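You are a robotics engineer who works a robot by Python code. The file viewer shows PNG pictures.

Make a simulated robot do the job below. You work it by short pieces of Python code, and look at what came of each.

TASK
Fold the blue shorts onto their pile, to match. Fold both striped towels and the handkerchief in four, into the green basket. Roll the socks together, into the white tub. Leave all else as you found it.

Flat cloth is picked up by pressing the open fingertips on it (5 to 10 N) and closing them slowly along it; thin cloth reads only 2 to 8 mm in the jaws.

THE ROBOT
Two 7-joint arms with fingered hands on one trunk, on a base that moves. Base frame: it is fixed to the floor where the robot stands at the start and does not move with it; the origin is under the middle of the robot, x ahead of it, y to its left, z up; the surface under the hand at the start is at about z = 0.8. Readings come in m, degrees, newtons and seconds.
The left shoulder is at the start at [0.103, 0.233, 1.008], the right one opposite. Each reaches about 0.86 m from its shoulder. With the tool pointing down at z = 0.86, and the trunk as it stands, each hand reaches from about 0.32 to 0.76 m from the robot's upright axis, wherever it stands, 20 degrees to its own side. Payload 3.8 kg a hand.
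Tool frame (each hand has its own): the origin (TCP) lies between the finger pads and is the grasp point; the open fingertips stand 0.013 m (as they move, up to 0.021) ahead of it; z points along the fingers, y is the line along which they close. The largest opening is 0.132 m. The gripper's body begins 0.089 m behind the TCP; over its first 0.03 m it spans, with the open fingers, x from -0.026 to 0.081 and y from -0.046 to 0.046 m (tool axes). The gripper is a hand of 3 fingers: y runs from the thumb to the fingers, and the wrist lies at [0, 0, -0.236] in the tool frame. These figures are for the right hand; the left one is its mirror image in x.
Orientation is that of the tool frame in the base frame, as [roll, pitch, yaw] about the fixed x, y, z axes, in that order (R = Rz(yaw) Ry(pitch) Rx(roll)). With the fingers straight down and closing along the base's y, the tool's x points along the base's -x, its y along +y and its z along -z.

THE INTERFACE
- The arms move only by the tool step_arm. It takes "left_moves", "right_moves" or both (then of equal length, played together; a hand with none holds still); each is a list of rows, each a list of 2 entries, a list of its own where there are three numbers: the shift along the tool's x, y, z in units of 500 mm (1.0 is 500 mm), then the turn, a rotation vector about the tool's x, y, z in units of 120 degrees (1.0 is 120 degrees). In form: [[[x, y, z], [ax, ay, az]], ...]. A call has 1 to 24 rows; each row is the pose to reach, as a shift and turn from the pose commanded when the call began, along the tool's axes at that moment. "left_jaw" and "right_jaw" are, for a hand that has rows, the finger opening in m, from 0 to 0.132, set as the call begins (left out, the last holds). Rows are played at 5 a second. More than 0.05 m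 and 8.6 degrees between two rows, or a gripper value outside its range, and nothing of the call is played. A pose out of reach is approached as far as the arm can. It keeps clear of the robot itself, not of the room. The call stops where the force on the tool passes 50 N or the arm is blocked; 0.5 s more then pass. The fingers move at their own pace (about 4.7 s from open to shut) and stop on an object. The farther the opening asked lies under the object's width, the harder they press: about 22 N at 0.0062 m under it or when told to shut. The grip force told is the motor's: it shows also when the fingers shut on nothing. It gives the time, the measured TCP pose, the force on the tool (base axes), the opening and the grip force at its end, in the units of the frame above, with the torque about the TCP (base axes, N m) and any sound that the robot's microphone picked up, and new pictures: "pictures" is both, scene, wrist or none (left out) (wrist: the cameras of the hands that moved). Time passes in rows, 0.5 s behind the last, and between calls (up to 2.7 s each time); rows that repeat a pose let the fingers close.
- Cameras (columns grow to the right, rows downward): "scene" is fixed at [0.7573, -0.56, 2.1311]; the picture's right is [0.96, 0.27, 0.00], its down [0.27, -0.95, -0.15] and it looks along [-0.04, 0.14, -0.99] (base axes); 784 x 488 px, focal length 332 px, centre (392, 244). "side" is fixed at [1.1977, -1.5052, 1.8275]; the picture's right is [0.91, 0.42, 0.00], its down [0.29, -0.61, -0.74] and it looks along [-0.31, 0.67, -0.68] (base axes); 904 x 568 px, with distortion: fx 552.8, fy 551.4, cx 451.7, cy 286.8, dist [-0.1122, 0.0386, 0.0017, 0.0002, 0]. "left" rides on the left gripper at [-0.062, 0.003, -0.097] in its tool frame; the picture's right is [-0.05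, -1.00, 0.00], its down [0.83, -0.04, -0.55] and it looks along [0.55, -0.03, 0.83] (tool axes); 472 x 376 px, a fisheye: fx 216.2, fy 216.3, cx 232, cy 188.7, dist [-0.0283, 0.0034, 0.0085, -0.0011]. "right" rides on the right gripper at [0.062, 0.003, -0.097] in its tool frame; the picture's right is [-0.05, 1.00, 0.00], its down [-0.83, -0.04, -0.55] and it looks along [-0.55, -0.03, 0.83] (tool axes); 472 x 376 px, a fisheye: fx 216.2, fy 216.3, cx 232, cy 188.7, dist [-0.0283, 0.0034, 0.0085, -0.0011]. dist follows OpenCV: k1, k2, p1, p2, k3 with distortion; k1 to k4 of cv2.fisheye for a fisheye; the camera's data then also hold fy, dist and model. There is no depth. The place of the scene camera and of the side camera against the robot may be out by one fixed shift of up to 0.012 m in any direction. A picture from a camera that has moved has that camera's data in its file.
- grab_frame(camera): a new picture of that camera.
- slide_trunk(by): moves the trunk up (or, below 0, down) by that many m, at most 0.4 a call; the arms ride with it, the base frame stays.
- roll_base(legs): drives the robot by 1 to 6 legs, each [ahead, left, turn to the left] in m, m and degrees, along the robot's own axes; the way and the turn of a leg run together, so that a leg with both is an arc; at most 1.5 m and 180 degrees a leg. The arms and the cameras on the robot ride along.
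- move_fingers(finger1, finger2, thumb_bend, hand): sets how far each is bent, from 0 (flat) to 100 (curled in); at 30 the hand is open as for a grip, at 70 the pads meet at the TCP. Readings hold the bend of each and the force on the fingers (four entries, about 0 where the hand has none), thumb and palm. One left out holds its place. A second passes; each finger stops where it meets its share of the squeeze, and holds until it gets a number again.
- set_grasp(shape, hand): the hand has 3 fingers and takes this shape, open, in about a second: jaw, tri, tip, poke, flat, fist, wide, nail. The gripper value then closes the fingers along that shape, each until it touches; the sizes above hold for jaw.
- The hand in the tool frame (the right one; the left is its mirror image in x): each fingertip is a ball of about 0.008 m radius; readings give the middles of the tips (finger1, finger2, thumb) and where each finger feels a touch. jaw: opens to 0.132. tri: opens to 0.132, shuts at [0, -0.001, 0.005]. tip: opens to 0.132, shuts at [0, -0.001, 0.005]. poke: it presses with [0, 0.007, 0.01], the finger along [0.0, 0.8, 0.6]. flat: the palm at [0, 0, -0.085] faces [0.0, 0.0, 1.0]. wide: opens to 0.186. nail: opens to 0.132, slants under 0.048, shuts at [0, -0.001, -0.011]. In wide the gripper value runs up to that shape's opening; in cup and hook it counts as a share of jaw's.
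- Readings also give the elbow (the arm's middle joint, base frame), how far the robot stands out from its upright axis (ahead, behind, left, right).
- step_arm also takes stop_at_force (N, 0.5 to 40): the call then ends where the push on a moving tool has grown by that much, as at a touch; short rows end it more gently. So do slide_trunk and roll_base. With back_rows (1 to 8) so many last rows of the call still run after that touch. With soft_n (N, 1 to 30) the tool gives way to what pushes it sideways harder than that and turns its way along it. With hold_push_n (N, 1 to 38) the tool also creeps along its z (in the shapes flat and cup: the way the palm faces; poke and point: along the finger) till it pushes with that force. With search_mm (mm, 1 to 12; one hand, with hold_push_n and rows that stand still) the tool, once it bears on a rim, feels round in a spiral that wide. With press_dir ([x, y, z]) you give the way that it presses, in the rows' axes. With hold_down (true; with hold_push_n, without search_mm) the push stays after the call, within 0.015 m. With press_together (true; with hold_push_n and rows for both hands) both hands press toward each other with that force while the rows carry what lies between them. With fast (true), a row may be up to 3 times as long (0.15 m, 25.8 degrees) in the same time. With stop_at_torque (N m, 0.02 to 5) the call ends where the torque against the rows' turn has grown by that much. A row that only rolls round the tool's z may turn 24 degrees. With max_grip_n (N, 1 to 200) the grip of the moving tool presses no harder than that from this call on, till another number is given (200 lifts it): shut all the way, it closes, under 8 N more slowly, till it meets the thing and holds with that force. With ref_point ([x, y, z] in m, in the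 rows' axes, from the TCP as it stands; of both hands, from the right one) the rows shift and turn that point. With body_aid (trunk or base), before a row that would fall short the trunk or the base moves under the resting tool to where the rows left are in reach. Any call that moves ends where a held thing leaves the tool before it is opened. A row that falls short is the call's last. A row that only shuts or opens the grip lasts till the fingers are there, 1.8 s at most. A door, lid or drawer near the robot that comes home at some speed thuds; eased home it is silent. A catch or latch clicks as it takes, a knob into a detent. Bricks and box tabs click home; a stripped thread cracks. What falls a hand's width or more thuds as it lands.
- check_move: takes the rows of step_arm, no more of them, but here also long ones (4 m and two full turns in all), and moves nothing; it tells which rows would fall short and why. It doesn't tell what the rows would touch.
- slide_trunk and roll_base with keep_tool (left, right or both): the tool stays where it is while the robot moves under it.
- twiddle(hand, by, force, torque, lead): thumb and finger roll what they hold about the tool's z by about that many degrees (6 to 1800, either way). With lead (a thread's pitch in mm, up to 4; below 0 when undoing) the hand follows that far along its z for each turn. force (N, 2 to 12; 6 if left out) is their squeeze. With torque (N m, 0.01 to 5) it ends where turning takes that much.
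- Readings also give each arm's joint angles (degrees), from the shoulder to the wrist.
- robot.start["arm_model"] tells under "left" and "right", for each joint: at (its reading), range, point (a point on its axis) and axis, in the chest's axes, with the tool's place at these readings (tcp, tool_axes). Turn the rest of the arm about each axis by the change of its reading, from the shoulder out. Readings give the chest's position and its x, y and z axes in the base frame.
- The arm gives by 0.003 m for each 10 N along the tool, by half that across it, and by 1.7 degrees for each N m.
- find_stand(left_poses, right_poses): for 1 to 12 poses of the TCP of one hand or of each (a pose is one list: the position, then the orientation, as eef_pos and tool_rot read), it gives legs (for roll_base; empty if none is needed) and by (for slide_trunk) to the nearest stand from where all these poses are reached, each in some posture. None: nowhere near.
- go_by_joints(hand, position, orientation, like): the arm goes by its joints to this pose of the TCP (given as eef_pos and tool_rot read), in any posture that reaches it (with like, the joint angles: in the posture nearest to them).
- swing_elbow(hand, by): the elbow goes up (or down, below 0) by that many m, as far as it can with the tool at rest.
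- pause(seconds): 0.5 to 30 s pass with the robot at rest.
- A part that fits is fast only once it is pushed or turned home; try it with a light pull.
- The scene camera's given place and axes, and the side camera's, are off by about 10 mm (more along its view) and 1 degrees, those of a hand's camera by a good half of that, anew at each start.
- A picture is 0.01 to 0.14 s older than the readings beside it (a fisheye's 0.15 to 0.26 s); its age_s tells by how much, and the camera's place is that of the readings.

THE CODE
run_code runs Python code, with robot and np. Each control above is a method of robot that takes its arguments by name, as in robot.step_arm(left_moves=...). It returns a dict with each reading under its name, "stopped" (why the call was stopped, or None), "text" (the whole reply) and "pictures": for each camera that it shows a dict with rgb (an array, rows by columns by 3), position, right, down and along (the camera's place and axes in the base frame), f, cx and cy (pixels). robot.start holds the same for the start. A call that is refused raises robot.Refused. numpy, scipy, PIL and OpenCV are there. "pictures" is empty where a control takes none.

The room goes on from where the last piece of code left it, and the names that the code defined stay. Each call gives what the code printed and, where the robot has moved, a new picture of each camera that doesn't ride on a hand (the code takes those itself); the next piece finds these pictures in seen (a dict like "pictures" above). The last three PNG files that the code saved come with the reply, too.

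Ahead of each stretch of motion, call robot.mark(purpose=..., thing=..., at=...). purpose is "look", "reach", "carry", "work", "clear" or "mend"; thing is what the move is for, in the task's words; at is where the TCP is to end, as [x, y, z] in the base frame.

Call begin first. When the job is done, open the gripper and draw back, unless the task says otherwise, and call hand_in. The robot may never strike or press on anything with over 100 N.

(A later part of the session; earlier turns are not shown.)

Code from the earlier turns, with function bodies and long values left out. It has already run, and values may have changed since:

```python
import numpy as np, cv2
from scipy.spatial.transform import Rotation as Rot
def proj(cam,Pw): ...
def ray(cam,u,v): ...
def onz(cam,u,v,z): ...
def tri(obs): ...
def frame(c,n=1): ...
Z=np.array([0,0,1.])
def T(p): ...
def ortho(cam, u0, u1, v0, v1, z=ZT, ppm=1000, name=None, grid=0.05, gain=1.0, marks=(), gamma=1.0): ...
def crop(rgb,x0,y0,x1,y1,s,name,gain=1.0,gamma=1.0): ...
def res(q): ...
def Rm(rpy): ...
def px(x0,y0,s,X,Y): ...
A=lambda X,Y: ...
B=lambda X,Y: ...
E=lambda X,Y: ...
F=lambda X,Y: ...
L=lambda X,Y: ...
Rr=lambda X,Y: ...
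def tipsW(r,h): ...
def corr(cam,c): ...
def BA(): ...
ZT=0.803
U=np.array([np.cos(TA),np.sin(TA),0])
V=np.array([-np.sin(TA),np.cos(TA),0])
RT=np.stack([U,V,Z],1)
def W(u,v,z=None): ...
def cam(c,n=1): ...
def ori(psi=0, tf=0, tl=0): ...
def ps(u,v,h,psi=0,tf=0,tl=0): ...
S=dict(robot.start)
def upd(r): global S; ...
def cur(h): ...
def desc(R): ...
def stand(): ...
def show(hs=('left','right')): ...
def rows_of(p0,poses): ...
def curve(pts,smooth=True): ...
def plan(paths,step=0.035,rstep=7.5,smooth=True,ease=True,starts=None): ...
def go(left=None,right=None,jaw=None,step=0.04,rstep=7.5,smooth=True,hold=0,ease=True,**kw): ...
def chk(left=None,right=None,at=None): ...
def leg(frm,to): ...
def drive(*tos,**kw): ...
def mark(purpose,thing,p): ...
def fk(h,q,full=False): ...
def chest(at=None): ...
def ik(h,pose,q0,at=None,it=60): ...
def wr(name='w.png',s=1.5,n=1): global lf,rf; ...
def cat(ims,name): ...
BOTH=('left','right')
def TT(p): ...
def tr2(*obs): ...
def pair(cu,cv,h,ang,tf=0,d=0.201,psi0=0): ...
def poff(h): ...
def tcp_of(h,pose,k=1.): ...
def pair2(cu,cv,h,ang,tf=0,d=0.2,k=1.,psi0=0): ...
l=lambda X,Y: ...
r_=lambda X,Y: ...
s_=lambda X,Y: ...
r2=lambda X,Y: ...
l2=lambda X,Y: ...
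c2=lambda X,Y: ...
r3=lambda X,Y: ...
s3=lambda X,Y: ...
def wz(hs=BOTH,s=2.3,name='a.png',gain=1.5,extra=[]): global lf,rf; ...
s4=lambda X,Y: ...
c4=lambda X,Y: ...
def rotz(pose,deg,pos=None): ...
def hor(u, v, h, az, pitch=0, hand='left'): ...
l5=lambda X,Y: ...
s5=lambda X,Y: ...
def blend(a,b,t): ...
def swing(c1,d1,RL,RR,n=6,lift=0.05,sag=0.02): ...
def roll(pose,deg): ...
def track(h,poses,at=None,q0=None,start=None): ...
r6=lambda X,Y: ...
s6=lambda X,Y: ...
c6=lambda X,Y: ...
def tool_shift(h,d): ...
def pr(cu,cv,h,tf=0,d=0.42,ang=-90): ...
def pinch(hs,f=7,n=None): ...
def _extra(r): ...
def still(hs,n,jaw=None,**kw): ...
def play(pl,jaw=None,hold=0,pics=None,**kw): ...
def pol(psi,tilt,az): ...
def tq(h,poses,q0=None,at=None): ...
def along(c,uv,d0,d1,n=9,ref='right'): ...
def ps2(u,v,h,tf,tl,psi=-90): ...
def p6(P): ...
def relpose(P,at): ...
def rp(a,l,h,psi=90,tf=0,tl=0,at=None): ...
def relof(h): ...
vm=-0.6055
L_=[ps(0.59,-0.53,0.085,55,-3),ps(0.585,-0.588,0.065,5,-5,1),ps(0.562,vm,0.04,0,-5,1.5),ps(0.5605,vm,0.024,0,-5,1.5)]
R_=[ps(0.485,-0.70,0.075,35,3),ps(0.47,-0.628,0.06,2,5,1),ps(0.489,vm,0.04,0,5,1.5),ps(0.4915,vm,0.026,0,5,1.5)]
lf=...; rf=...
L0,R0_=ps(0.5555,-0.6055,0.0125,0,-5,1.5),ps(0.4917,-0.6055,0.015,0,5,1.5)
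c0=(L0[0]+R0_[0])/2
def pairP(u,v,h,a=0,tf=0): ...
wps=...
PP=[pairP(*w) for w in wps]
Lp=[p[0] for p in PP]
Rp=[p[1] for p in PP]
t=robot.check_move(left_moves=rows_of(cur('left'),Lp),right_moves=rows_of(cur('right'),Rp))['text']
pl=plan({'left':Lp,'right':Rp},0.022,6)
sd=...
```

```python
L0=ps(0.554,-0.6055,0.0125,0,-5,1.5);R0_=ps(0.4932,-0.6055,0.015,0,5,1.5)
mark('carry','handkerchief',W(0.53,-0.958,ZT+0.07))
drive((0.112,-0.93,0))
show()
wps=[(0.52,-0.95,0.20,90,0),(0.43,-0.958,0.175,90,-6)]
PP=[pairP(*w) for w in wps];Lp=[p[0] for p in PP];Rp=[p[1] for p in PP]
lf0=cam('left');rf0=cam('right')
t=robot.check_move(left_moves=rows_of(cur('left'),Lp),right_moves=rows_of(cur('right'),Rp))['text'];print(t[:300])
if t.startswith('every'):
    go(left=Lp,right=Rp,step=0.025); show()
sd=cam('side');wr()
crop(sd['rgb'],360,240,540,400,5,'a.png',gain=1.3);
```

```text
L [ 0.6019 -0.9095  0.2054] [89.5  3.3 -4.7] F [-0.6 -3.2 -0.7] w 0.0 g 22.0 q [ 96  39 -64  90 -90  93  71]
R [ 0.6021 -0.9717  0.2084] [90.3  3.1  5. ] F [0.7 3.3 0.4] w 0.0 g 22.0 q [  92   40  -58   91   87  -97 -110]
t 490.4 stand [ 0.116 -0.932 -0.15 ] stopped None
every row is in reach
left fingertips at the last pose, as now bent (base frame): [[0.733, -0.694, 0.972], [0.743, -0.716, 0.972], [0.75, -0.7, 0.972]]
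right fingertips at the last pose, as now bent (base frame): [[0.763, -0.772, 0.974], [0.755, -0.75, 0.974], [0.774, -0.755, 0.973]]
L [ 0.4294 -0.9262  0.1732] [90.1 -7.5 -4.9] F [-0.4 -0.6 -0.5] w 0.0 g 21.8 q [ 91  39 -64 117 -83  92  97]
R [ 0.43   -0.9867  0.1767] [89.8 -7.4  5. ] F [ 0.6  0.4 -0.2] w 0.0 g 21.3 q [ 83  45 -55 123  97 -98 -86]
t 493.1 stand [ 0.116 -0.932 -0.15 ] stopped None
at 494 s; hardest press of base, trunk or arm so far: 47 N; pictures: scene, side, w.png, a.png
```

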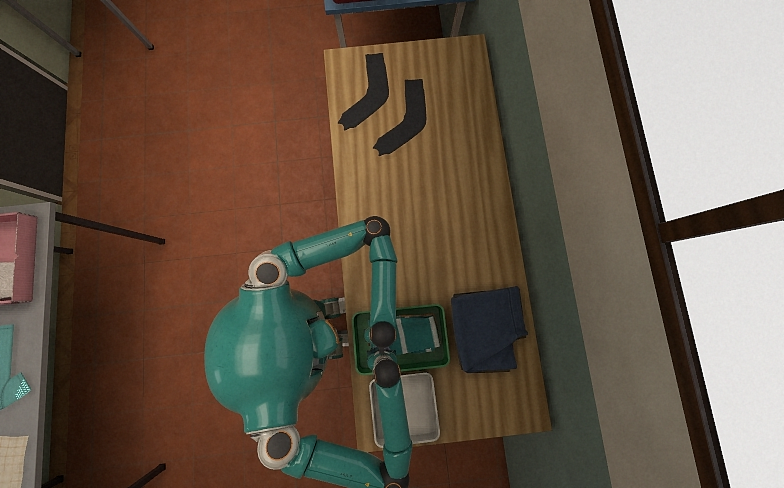

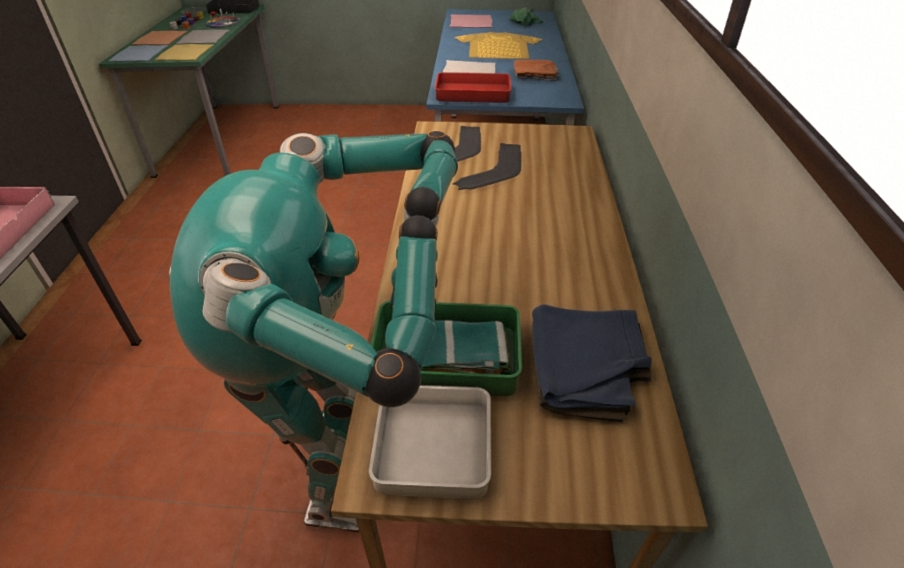

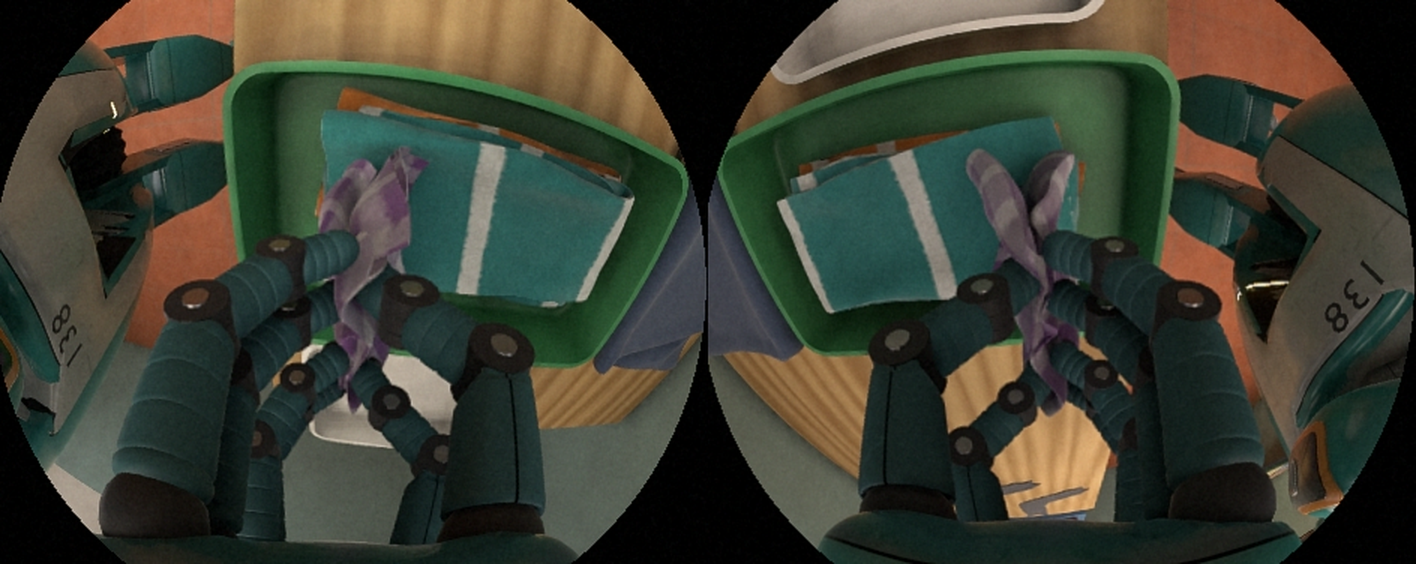

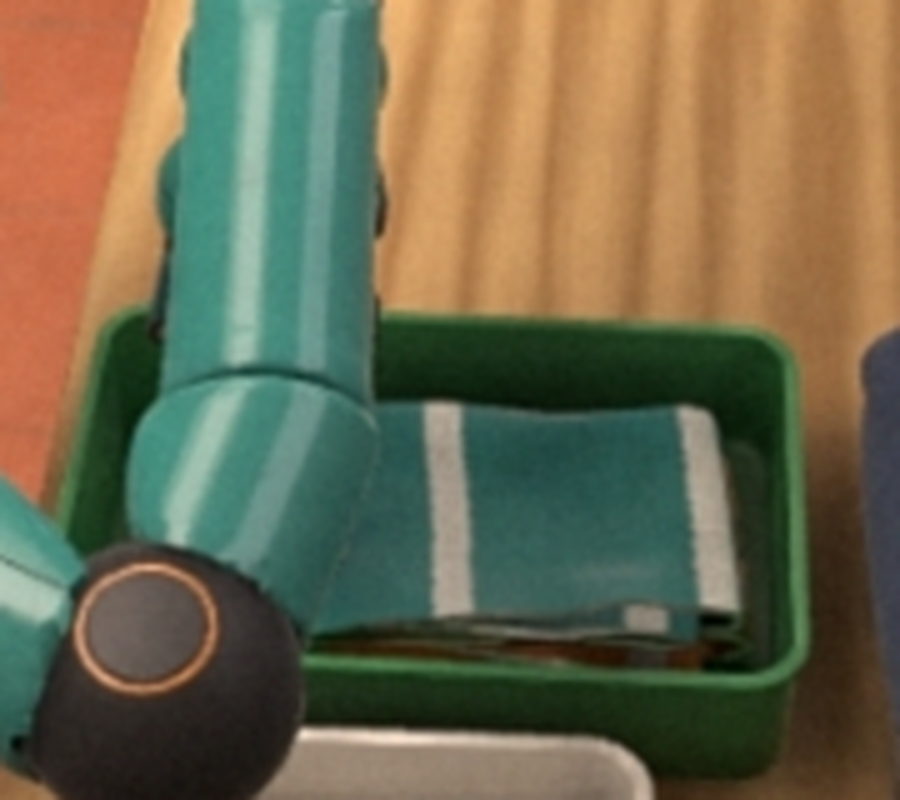

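```python
def lp(X,Y): return (lf,(X/1.5-.5,Y/1.5-.5))
def rp_(X,Y): return (rf,((X-708)/1.5-.5,Y/1.5-.5))
def sp(X,Y): return (sd,px(360,240,5,X,Y))
print('stripe left');tr2(lp(493,146),rp_(947,297),sp(442,403))
print('stripe right');tr2(lp(467,293),rp_(900,155),sp(454,612))
print('far right');tr2(lp(585,301),rp_(778,201))
print('far left');tr2(lp(634,199),rp_(830,313))
print('near corners',TT(onz(lf,324/1.5,110/1.5,ZT+0.03)).round(3),TT(onz(rf,(1053-708)/1.5,117/1.5,ZT+0.03)).round(3))
for c_,X,Y in((lf,365,158),(lf,402,146),(lf,425,160),(rf,975-708,150),(rf,1070-708,153)):
    print(TT(onz(c_,X/1.5,Y/1.5,ZT+0.08)).round(3))
```

```text
stripe left
[ 0.5097 -0.8915  0.0621] [array([1.7, 1.1]), array([2.1, 1.3]), array([0.2, 0.9])]
stripe right
[ 0.5212 -1.0168  0.0556] [array([0. , 0.5]), array([-0.1,  1.6]), array([-0.2,  0.6])]
far right
[ 0.6489 -1.0099  0.0523] [array([-0.1, -0. ]), array([-0.,  0.])]
far left
[ 0.6342 -0.8961  0.0689] [array([-0.,  0.]), array([0., 0.])]
near corners [ 0.393 -0.887  0.03 ] [ 0.41  -1.025  0.03 ]
[ 0.428 -0.908  0.08 ]
[ 0.449 -0.898  0.08 ]
[ 0.463 -0.904  0.08 ]
[ 0.463 -1.017  0.08 ]
[ 0.406 -1.009  0.08 ]
at 494 s; hardest press of base, trunk or arm so far: 47 N; pictures: none, as the robot has not moved
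```

```python
tr2(lp(324,110),(sd,(402.3,320.3)))
v=-0.96
wps=[(0.395,v,0.158,90,-7),(0.387,v,0.138,90,-9),(0.417,v,0.132,90,-15),(0.452,v,0.124,90,-23),(0.483,v,0.108,90,-33),(0.508,v,0.088,90,-43)]
PP=[pairP(*w) for w in wps];Lp=[p[0] for p in PP];Rp=[p[1] for p in PP]
t=robot.check_move(left_moves=rows_of(cur('left'),Lp),right_moves=rows_of(cur('right'),Rp))['text'];print(t[:300])
track('left',Lp[-1:]);track('right',Rp[-1:])
if t.startswith('every'):
    mark('carry','handkerchief',Rp[-1])
    go(left=Lp,right=Rp,step=0.014,rstep=5); show()
sd=cam('side',2);sc=cam('scene',2)
wz(gain=1.5,extra=[])
cat([crop(sd['rgb'],360,240,540,400,4,'o.png',gain=1.3),ortho(sc,0.32,0.7,-1.1,-0.82,z=ZT+0.055,ppm=2000,gain=1.4)],'o.png')
```

```text
[ 0.3958 -0.8835  0.0497] [array([-0.4, -0. ]), array([0.1, 0.1])]
every row is in reach
left fingertips at the last pose, as now bent (base frame): [[0.805, -0.669, 0.888], [0.814, -0.691, 0.888], [0.819, -0.676, 0.881]]
right fingertips at the last pose, as now bent (base frame): [[0.835, -0.748, 0.89], [0.828, -0.725, 0.89], [0.843, -0.732, 0.879]]
l [ 0.507 -0.93   0.087] [ 92.  -44.4  -5.5] [ 84  20 -69  55 -66 107  57] el [ 0.46 -0.7   0.29] OK
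r [ 0.509 -0.99   0.089] [ 88.  -44.4   5.5] [  79   28  -63   63  110 -111 -123] el [ 0.46 -1.21  0.28] OK
L [ 0.5071 -0.9301  0.0881] [ 92.  -44.3  -6. ] F [-0.3 -1.6 -0.9] w 0.0 g 22.1 q [ 85  21 -70  56 -64 106  57]
R [ 0.5089 -0.9903  0.0878] [ 88.3 -44.6   5.4] F [0.1 2.2 0. ] w 0.0 g 21.8 q [  83   29  -70   63  116 -107 -125]
t 497.2 stand [ 0.116 -0.932 -0.15 ] stopped None
at 497 s; hardest press of base, trunk or arm so far: 47 N; pictures: scene, side, a.png, o.png
```

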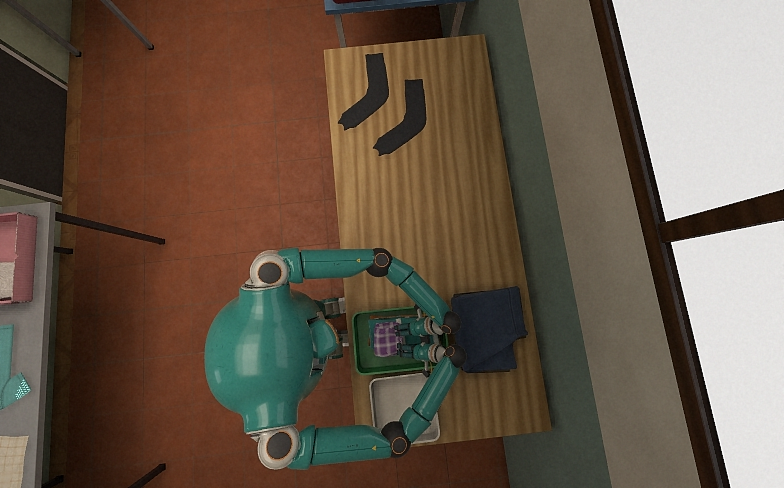

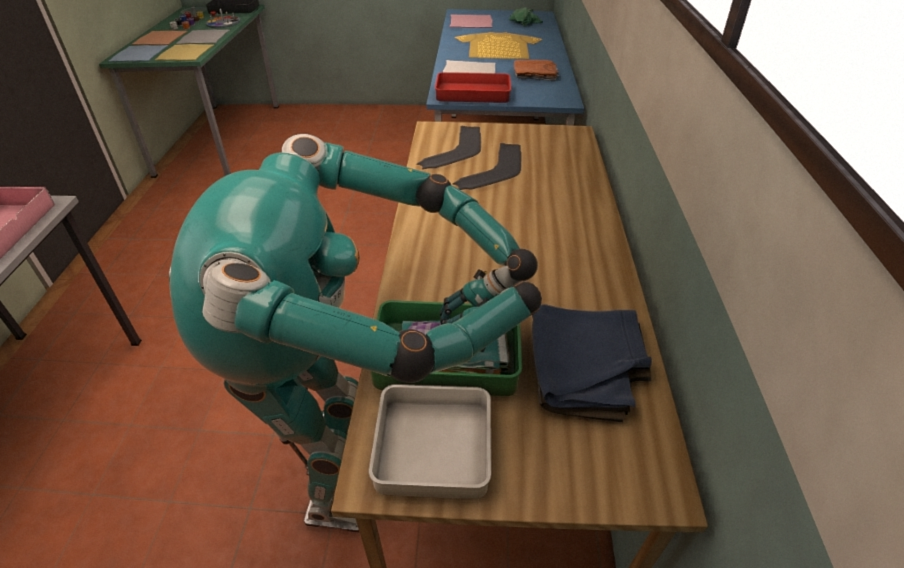

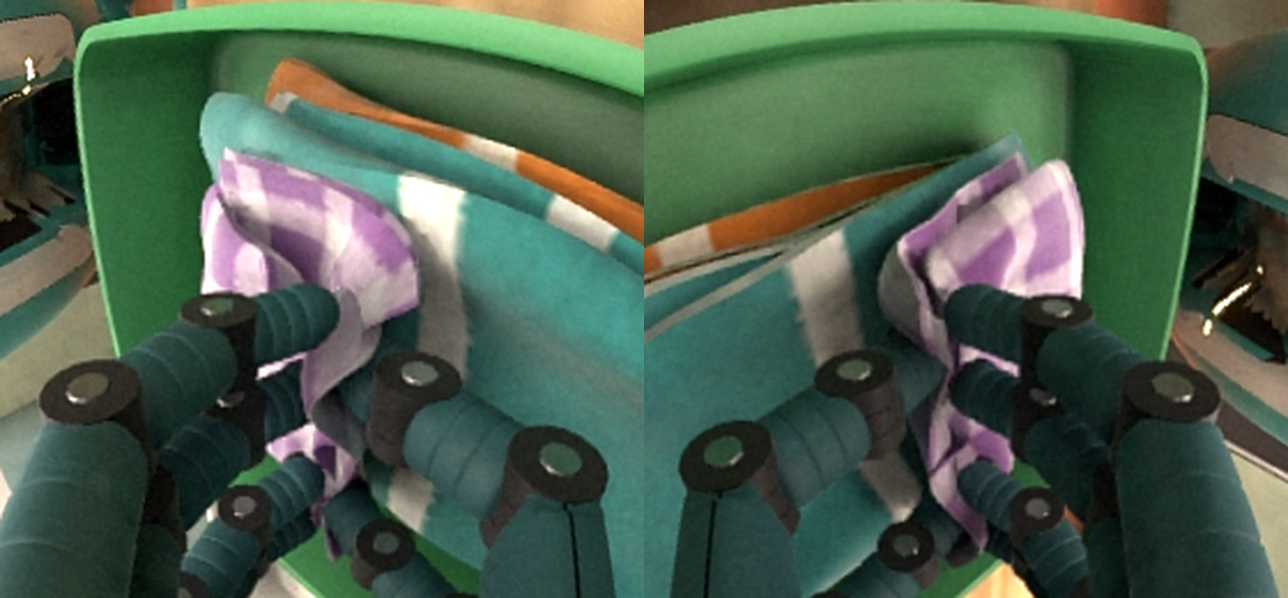

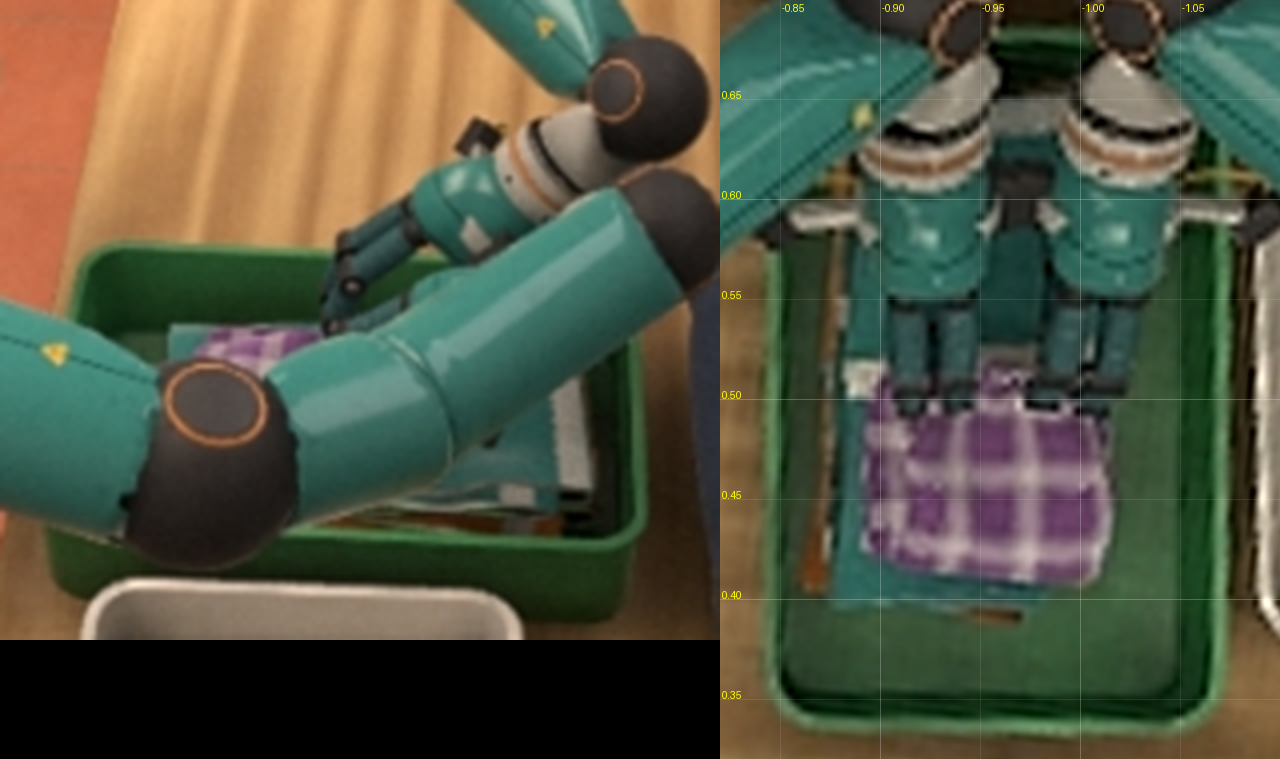

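```python
PP=pairP(0.518,v,0.083,90,-44);go(left=PP[0],right=PP[1],step=0.008)
mark('clear','handkerchief',W(0.55,-0.98,ZT+0.19))
still(BOTH,4,jaw=0.024)
wps=[(0.542,v,0.09,90,-38),(0.565,v,0.11,90,-28),(0.56,v,0.19,90,-8)]
PP=[pairP(*w) for w in wps];Lp=[p[0] for p in PP];Rp=[p[1] for p in PP]
Lp[-1]=ps(0.57,-0.86,0.19,90,-4);Rp[-1]=ps(0.57,-1.02,0.19,90,-4)
go(left=Lp,right=Rp,step=0.02,rstep=6); show()
sd=cam('side',2);sc=cam('scene',2)
wz(gain=1.4,extra=[])
cat([crop(sd['rgb'],360,240,540,400,4,'o.png',gain=1.3),ortho(sc,0.32,0.7,-1.1,-0.82,z=ZT+0.06,ppm=2000,gain=1.4)],'o.png')
```

```text
L [ 0.5709 -0.8602  0.1899] [89.9 -3.9  0.3] F [-0.6  0.1 -0.2] w 0.0248 g 0.1 q [ 97  44 -70  94 -82  95  71]
R [ 0.5698 -1.0201  0.1903] [89.9 -4.  -0.1] F [ 0.2 -0.3 -0.1] w 0.0245 g 0.1 q [  99   48  -73   96  100  -92 -111]
t 502.1 stand [ 0.116 -0.932 -0.15 ] stopped None
at 502 s; hardest press of base, trunk or arm so far: 47 N; pictures: scene, side, a.png, o.png
```

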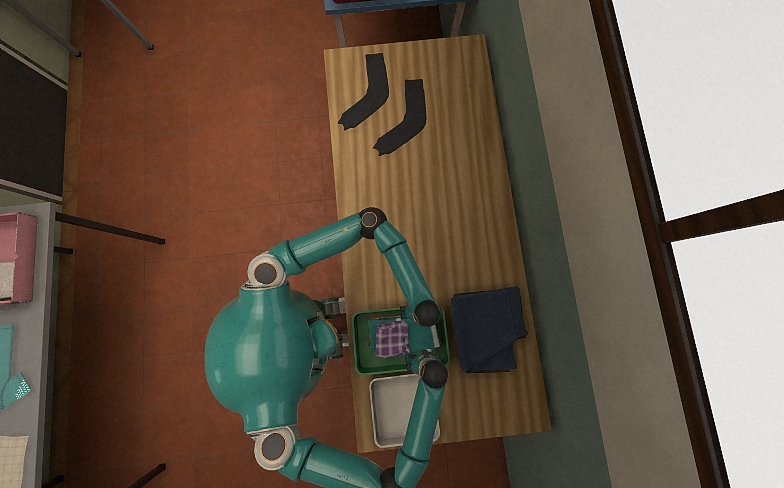

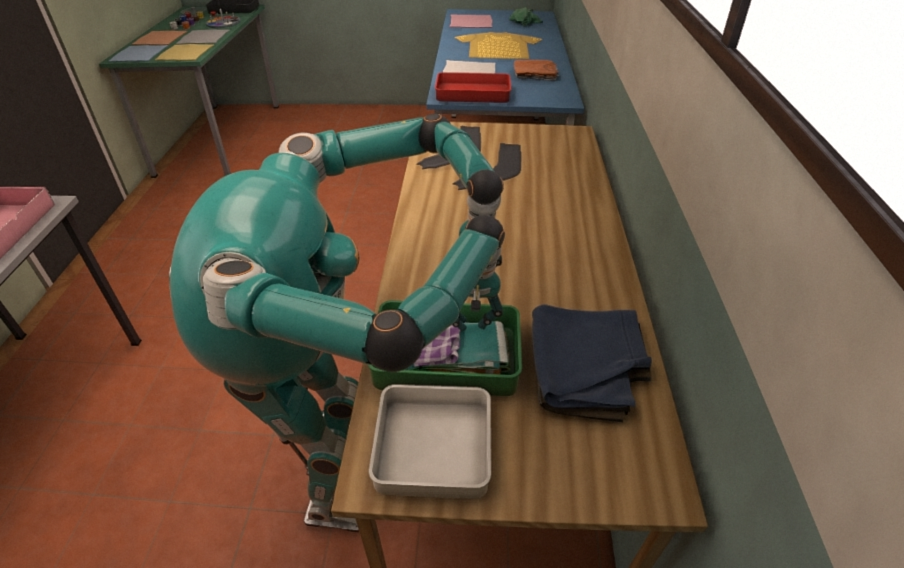

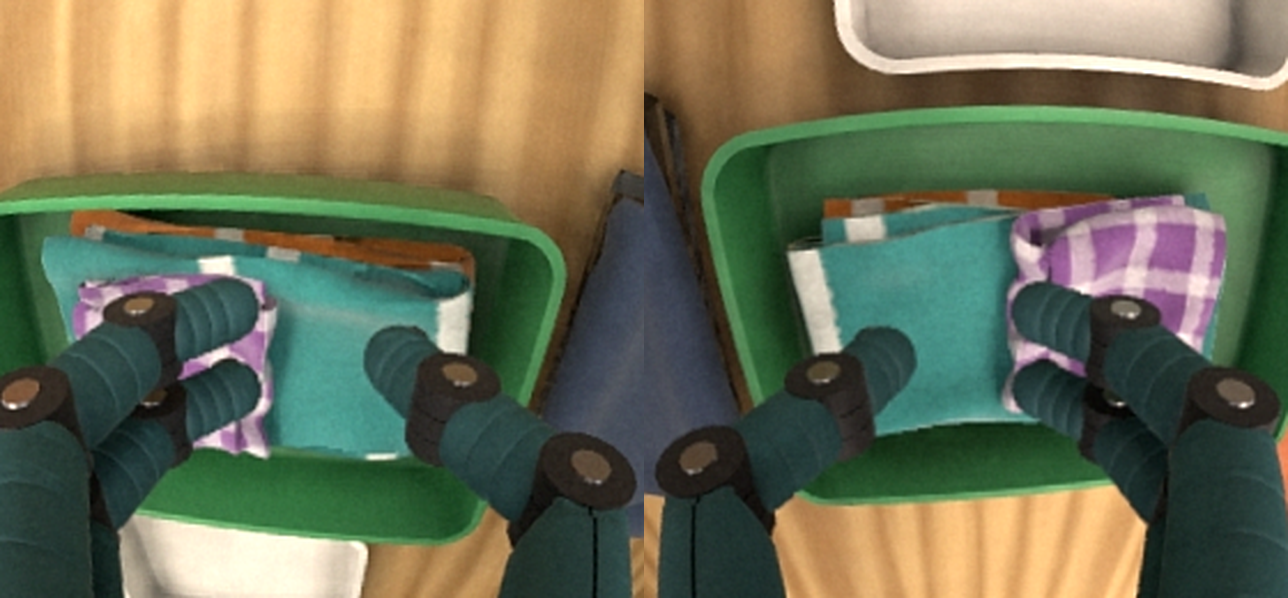

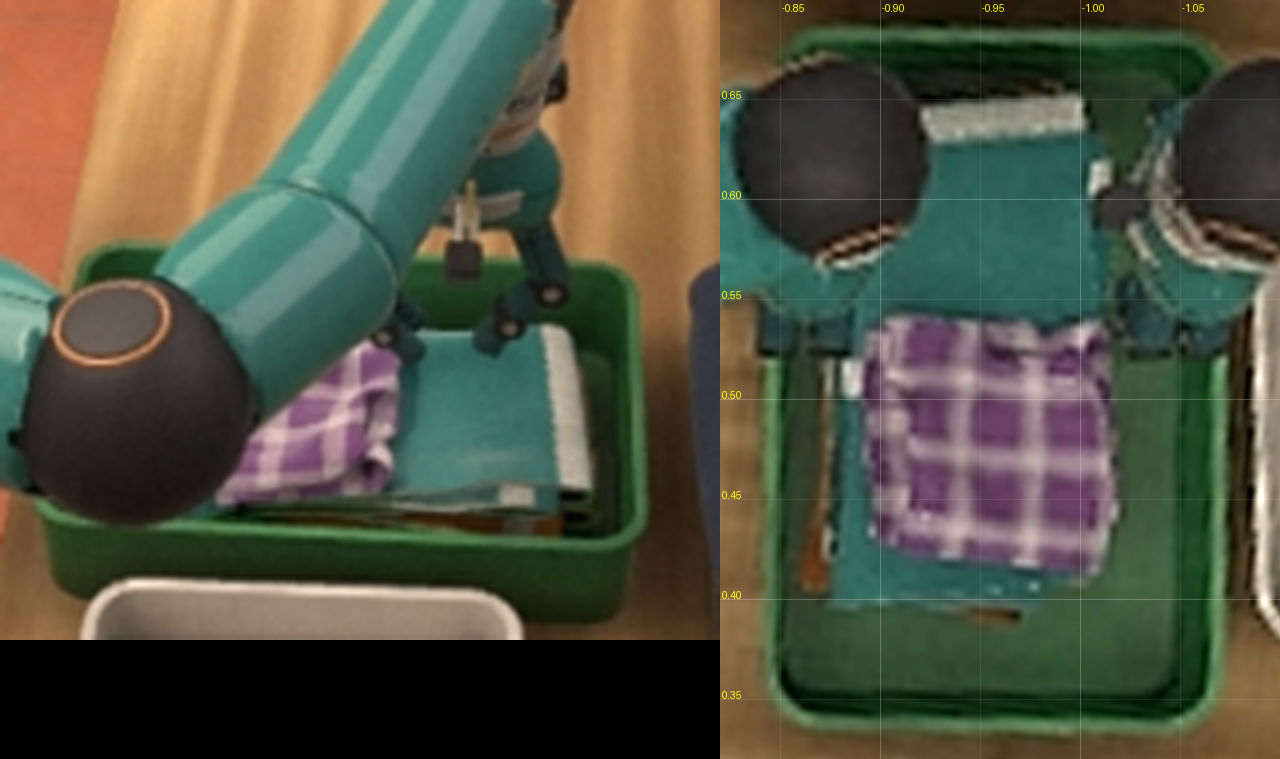

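```python
sc=cam('scene',6);sd=cam('side',6)
im=ortho(sc,0.30,0.78,-0.24,0.33,z=ZT+0.003,ppm=2000,gain=1.5,name='o.png')
def sockmask(c,u0=0.30,u1=0.78,v0=-0.24,v1=0.33,ppm=1000):
    a=np.asarray(ortho(c,u0,u1,v0,v1,z=ZT+0.003,ppm=ppm,grid=0)).astype(float)
    m=((a[...,0]-a[...,2])<28)&(a[...,0]<95)
    return m
m=sockmask(sc); n,lab,st,ce=cv2.connectedComponentsWithStats(m.astype(np.uint8))
S2=[]
for i in range(1,n):
    if st[i,4]>8000:
        yy,xx=np.nonzero(lab==i); P_=np.c_[0.78-(yy+.5)/1000,0.33-(xx+.5)/1000]; print(st[i],P_.mean(0))
        cn=max(cv2.findContours((lab==i).astype(np.uint8),cv2.RETR_EXTERNAL,cv2.CHAIN_APPROX_NONE)[0],key=len)
        ap=cv2.approxPolyDP(cn,3,True)[:,0]; print(np.c_[0.78-(ap[:,1]+.5)/1000,0.33-(ap[:,0]+.5)/1000].round(3).tolist()); S2.append(P_)
from scipy.optimize import minimize
from scipy.spatial import cKDTree
B_,A_=sorted(S2,key=lambda p:-p[:,0].mean()); tA=cKDTree(A_)
def rig(x,P_): 
    c,s=np.cos(x[2]),np.sin(x[2]); return (P_-B_.mean(0))@np.array([[c,s],[-s,c]])+A_.mean(0)+x[:2]
res=minimize(lambda x:(tA.query(rig(x,B_[::17]))[0]**2).mean()*1e6,[0,0,0],method='Nelder-Mead',options={'initial_simplex':[[0,0,0],[.005,0,0],[0,.005,0],[0,0,.05]]});print(res.x,np.degrees(res.x[2]),res.fun)
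xAB=res.x
```

```text
[  196    49   337   246 33390] [ 0.64165511 -0.04915747]
[[0.726, 0.13], [0.657, 0.132], [0.646, -0.006], [0.631, -0.047], [0.608, -0.07], [0.51, -0.128], [0.486, -0.163], [0.504, -0.179], [0.506, -0.202], [0.528, -0.196], [0.55, -0.198], [0.651, -0.141], [0.71, -0.095], [0.722, -0.066], [0.728, -0.006], [0.73, 0.123]]
[   52   203   348   231 32740] [0.49367254 0.0921938 ]
[[0.568, 0.276], [0.502, 0.278], [0.497, 0.274], [0.495, 0.127], [0.479, 0.085], [0.466, 0.072], [0.367, 0.002], [0.347, -0.035], [0.366, -0.045], [0.37, -0.068], [0.376, -0.07], [0.392, -0.062], [0.408, -0.064], [0.431, -0.051], [0.524, 0.013], [0.562, 0.049], [0.574, 0.075], [0.576, 0.095]]
[-1.72086281e-05  1.79370682e-04  6.85183900e-02] 3.9258145642194506 0.19055985454919566
at 502 s; hardest press of base, trunk or arm so far: 47 N; pictures: o.png
```

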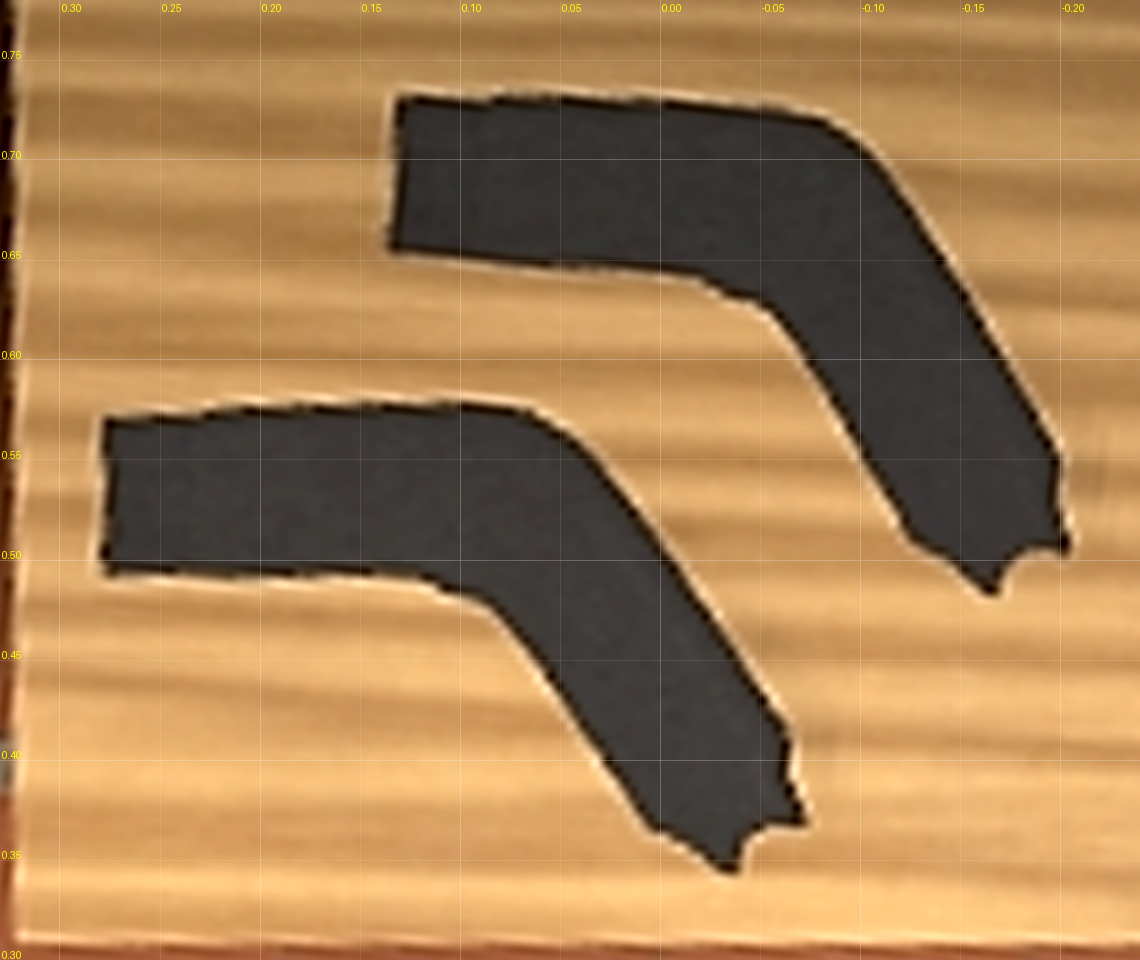

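```python
at=(0.04,-0.03,-22)
BL=np.array([0.692,0.09]);BR=np.array([0.537,-0.164])
def toA(p): return rig(xAB,np.array([p])+[0,0.005])[0]-[0,0.005]
print(toA(BL),toA(BR))
PLh=ps(*BL,0.14,-2);PRh=ps(*BR,0.14,-60)
paths={}
for h,P_ in(('left',PLh),('right',PRh)):
    Q_=relpose(P_,at); a,b=TT(cur(h)[0]),TT(Q_[0]); d0=desc(cur(h)[1])[0];d1=desc(Q_[1])[0]
    paths[h]=[ps(*(a+(b-a)*t),d0+(d1-d0)*t) for t in np.linspace(0,1,5)[1:]]
    q=tq(h,paths[h])[0]; print(h,b.round(3),d1)
    if h=='left': track(h,[ps(*BL,0.016,-2),ps(*toA(BL),0.02,2),ps(0.42,0.05,0.08,-55),ps(0.375,-0.035,0.02,-55),ps(0.43,0.0,0.04,*pol(-55,50,215)),ps(0.535,0.2,0.03,0),ps(0.535,0.27,0.05,*pol(0,50,-90))],at=at,q0=q)
    else: track(h,[ps(*BR,0.016,-60),ps(*toA(BR),0.02,-56)],at=at,q0=q)
chk(left=[PLh,ps(*BL,0.016,-2),ps(*toA(BL),0.02,2)],right=[PRh,ps(*BR,0.016,-60),ps(*toA(BR),0.02,-56)],at=at)
chk(left=[PLh,ps(0.42,0.05,0.08,-55),ps(0.37,-0.04,0.02,-55),ps(0.43,0.0,0.04,*pol(-55,50,215))],at=at)
```

```text
[0.53401238 0.23463923] [ 0.39676614 -0.02937681]
left [ 0.676 -0.578  0.14 ] 19.8
l [0.692 0.09  0.016] [-2. -0.  0.] [ 75  59 -72  66 -92  76 -47] el [0.47 0.27 0.33] OK
l [0.534 0.235 0.02 ] [ 2. -0.  0.] [ 57  94 -71 112 -93  61 -32] el [0.36 0.43 0.4 ] OK
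l [0.42 0.05 0.08] [-55.  -0.   0.] [ 72  73 -69 135 -99  82 -45] el [0.44 0.34 0.36] OK
l [ 0.375 -0.035  0.02 ] [-55.  -0.   0.] [  71   52  -75  128 -111   85  -31] el [0.47 0.25 0.29] OK
l [0.43 0.   0.04] [-55.  -41.  -28.7] [ 54  65 -60  95 -55  74 -97] el [0.42 0.35 0.28] OK
l [0.535 0.2   0.03 ] [-0. -0.  0.] [ 59  91 -69 114 -95  66 -29] el [0.38 0.42 0.39] OK
l [0.535 0.27  0.05 ] [ -0.   0. -50.] [  33  101  -70   87   -4   56 -124] el [0.32 0.46 0.41] OK
right [ 0.627 -0.872  0.14 ] -38.1
r [ 0.537 -0.164  0.016] [-60.  -0.   0.] [ 94  14 -86  57  90 -75  10] el [ 0.3  -0.33  0.33] OK
r [ 0.397 -0.029  0.02 ] [-56.  -0.   0.] [ 97  10 -89  88  84 -74  43] el [ 0.31 -0.3   0.34] OK
every row is in reach
left fingertips at the last pose, as now bent (base frame): [[0.621, -0.271, 0.817], [0.604, -0.288, 0.817], [0.643, -0.309, 0.818]]
right fingertips at the last pose, as now bent (base frame): [[0.703, -0.556, 0.817], [0.726, -0.561, 0.817], [0.705, -0.599, 0.818]]
every row is in reach
left fingertips at the last pose, as now bent (base frame): [[0.726, -0.529, 0.824], [0.702, -0.524, 0.824], [0.709, -0.552, 0.857]]
at 502 s; hardest press of base, trunk or arm so far: 47 N; pictures: scene, side
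```

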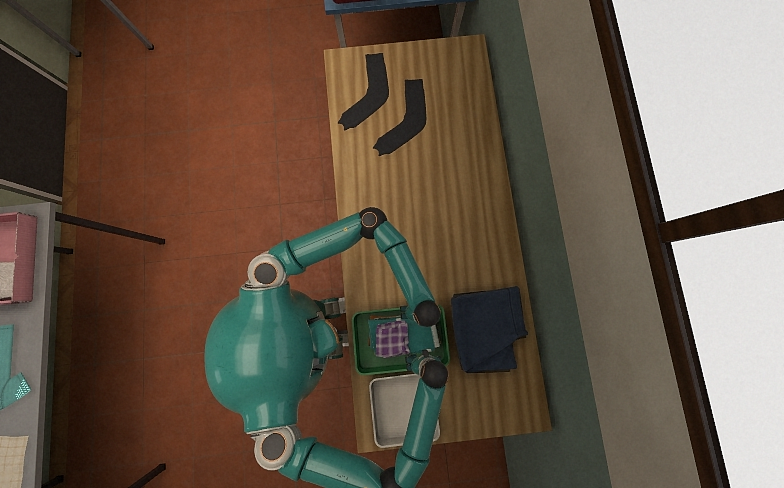

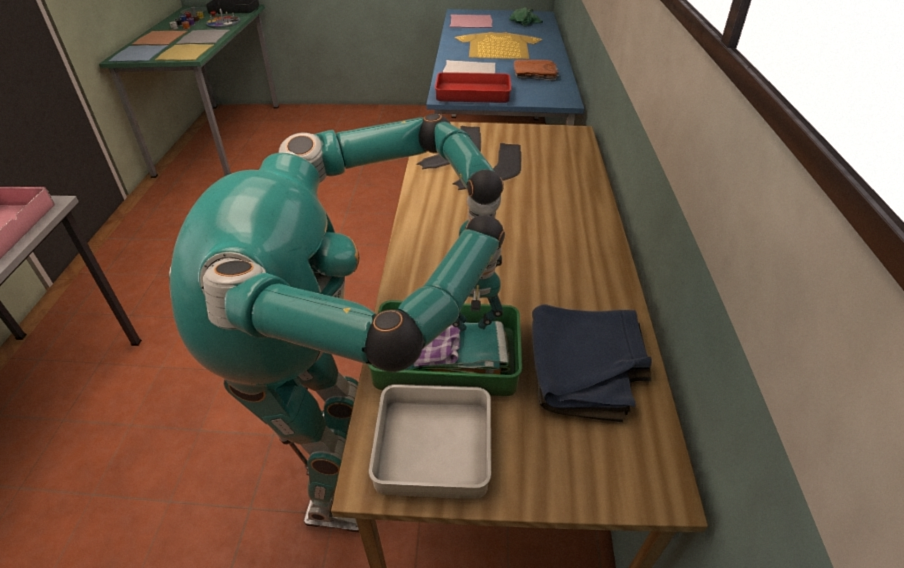

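```python
mark('reach','socks',ps(*BR,0.016))
paths={h:[(p+Z*0.01,R) for p,R in paths[h]] for h in paths}
go(left=paths['left'],right=paths['right'],jaw=0.036,rstep=8.3,step=0.045)
drive(at)
show()
go(left=ps(*BL,0.06,-2),right=ps(*BR,0.06,-60),step=0.03)
show()
lf=cam('left',3);rf=cam('right',3)
mk=[TT(t) for h in BOTH for t in tipsW(S,h)]
cat([ortho(lf,0.45,0.78,-0.05,0.31,z=ZT+0.004,ppm=2000,gain=1.6,grid=0.025,marks=mk),ortho(rf,0.33,0.66,-0.25,0.11,z=ZT+0.004,ppm=2000,gain=1.6,grid=0.025,marks=mk)],'o.png')
wr()
```

```text
L [0.688  0.0909 0.1488] [-2.1 -0.3  0.1] F [-0.4  0.5 -0.5] w 0.0357 g 0.2 q [ 84  65 -67  72 -88  90 -45]
R [ 0.535  -0.1632  0.1494] [-60.2  -0.1  -0. ] F [ 0.8 -0.6  0. ] w 0.036 g 0.1 q [105  20 -80  63  97 -86  13]
t 514.0 stand [  0.038  -0.026 -21.55 ] stopped None
L [0.6917 0.0901 0.0603] [-2.1  0.1  0.1] F [-0.4  0.5 -0.2] w 0.0357 g 0.1 q [ 77  61 -69  68 -92  81 -46]
R [ 0.5372 -0.1633  0.0599] [-60.3  -0.   -0.1] F [ 0.4 -0.5 -0.1] w 0.036 g 0.2 q [ 97  16 -83  59  91 -79  12]
t 515.3 stand [  0.038  -0.026 -21.55 ] stopped None
at 515 s; hardest press of base, trunk or arm so far: 47 N; pictures: scene, side, o.png, w.png
```

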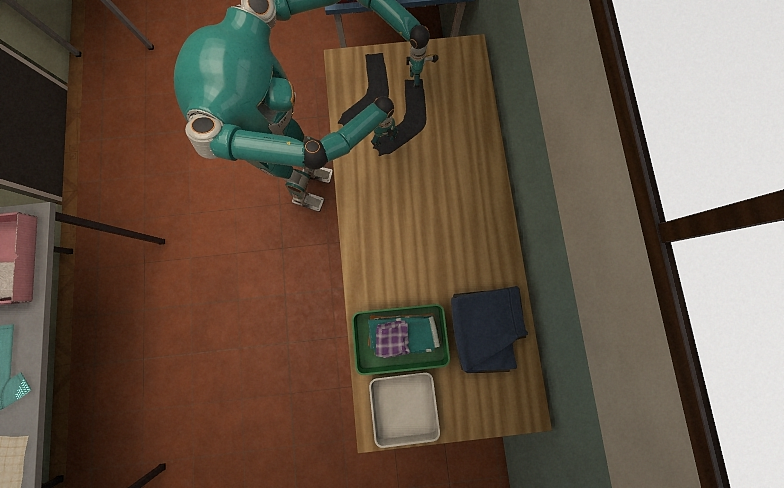

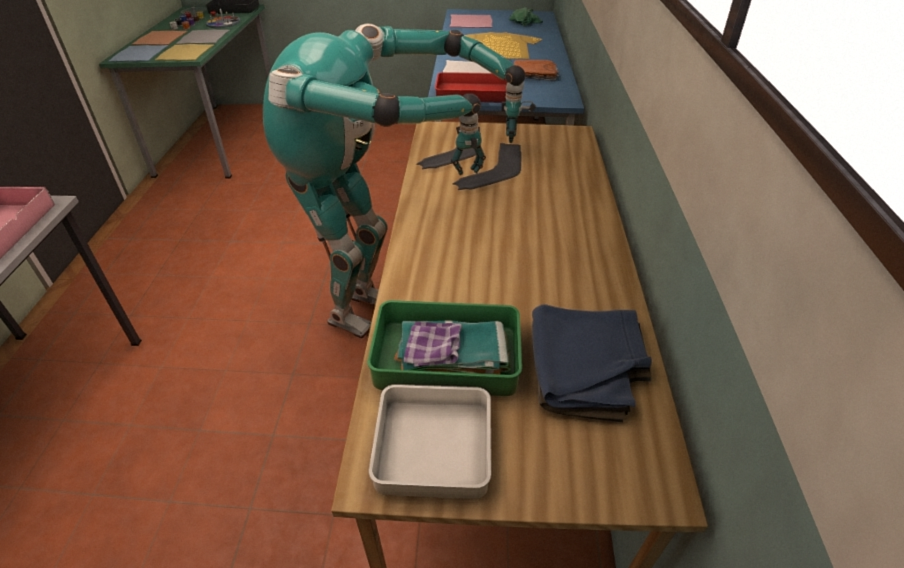

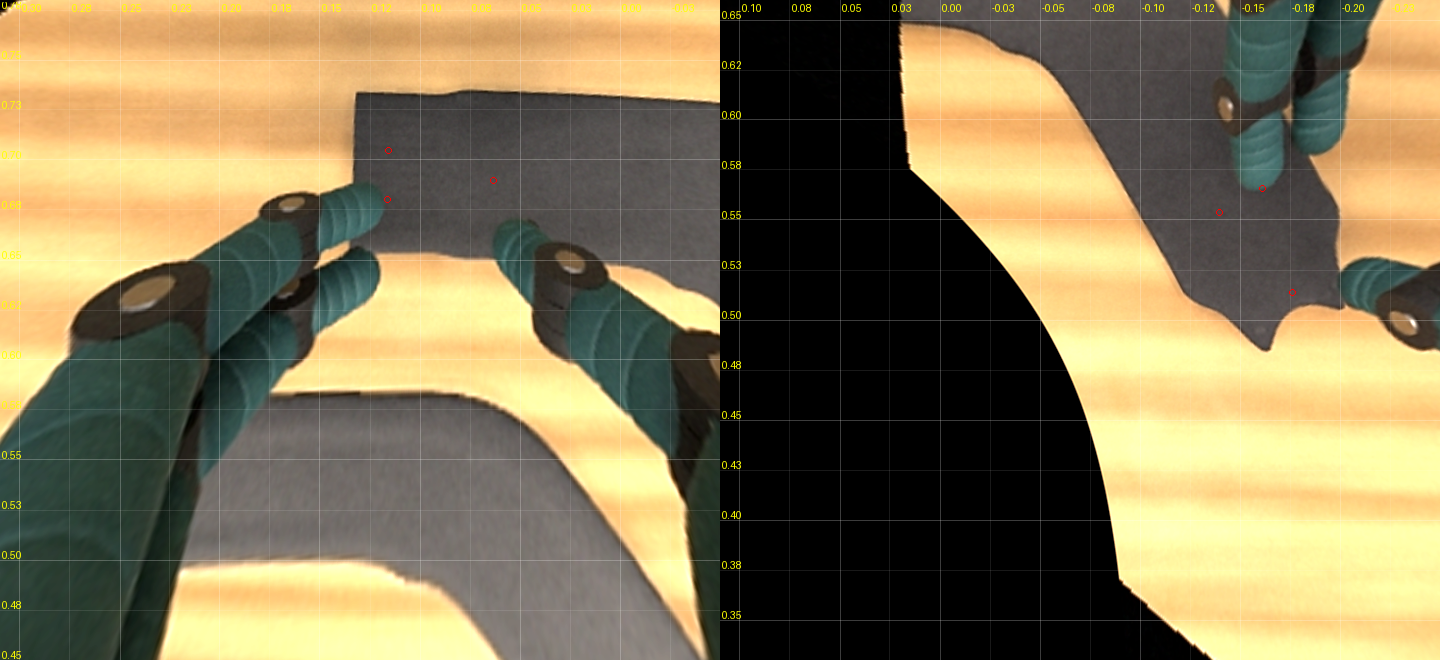

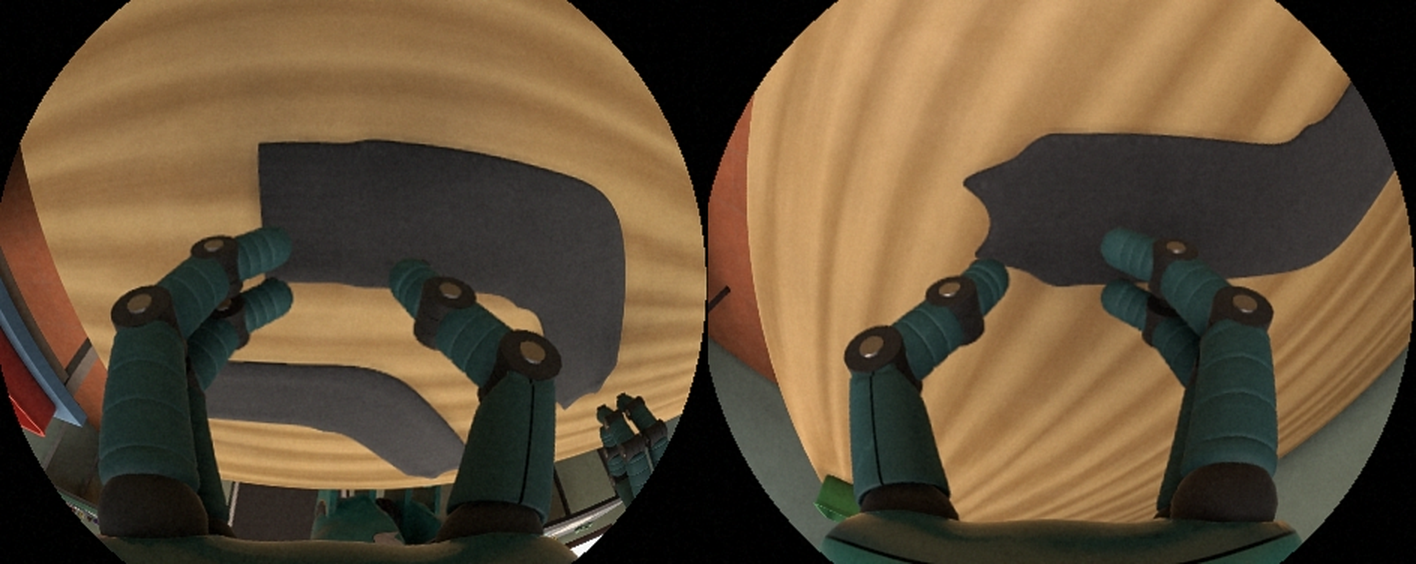

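```python
BL=np.array([0.692,0.092]);BR=np.array([0.540,-0.1565])
go(left=ps(*BL,0.022,-2),right=ps(*BR,0.025,-60),jaw=0.04,step=0.02)
def pinch_in(d,f=7,n=4):
    hs=list(d)
    for k in range(3):
        still(hs,5 if k==0 else 3,hold_push_n=f)
        if all(S[h+'_force'][2]>0.55*f for h in hs): break
    show(hs)
    if not all(S[h+'_force'][2]>0.55*f for h in hs): print('NO PRESS'); return False
    w=max(S[h+'_gripper_width'] for h in hs);N=int(np.ceil(w/0.028*5))+1;a={}
    for h in hs:
        p,R=cur(h); dv=R.T@(U*d[h][0]+V*d[h][1]); dv[2]=0
        a[h+'_moves']=[[list(map(float,dv*min(1,(i+1)/n)/0.5)),[0,0,0]] for i in range(N)]; a[h+'_jaw']=0.0
    r=upd(robot.step_arm(**a,hold_push_n=f)); show(hs)
    for h in hs: print(S[h+'_fingertips'])
    return True
dL=0.02*np.array([-0.035,-1.0]);dR=0.02*np.array([np.cos(np.radians(30)),np.sin(np.radians(30))])
pinch_in({'left':dL,'right':dR},n=6)
wz(gain=1.6)
sc=cam('scene',2);ortho(sc,0.30,0.78,-0.24,0.33,z=ZT+0.003,ppm=1400,gain=1.5,name='o.png');
```

```text
L [0.6922 0.0922 0.0122] [-2.   0.3  0.2] F [-0.3  1.7 10.5] w 0.0405 g 0.2 q [ 74  57 -70  64 -94  76 -48]
R [ 0.54   -0.1566  0.0149] [-59.7   0.3   0.1] F [ 1.1 -1.4 10.1] w 0.0405 g 0.1 q [ 94  12 -86  54  90 -75   9]
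t 517.7 stand [  0.038  -0.026 -21.55 ] stopped None
L [0.6917 0.0734 0.0133] [-1.9  0.2  0.1] F [-0.5  3.3 10.4] w 0.0 g 11.9 q [ 75  55 -70  64 -94  77 -46]
R [ 0.5579 -0.1459  0.016 ] [-59.6   0.3  -0.1] F [ 2.  -0.1  7.7] w 0.0 g 18.7 q [ 95   6 -84  43  90 -76   4]
t 520.0 stand [  0.038  -0.026 -21.45 ] stopped None
[[-0.0122, 0.0062, 0.0063], [0.0116, 0.0056, 0.006], [0.0, -0.0087, 0.0054]]
[[0.0115, 0.0046, 0.0061], [-0.012, 0.0062, 0.0064], [-0.0003, -0.0094, 0.0054]]
at 520 s; hardest press of base, trunk or arm so far: 47 N; pictures: scene, side, a.png, o.png
```

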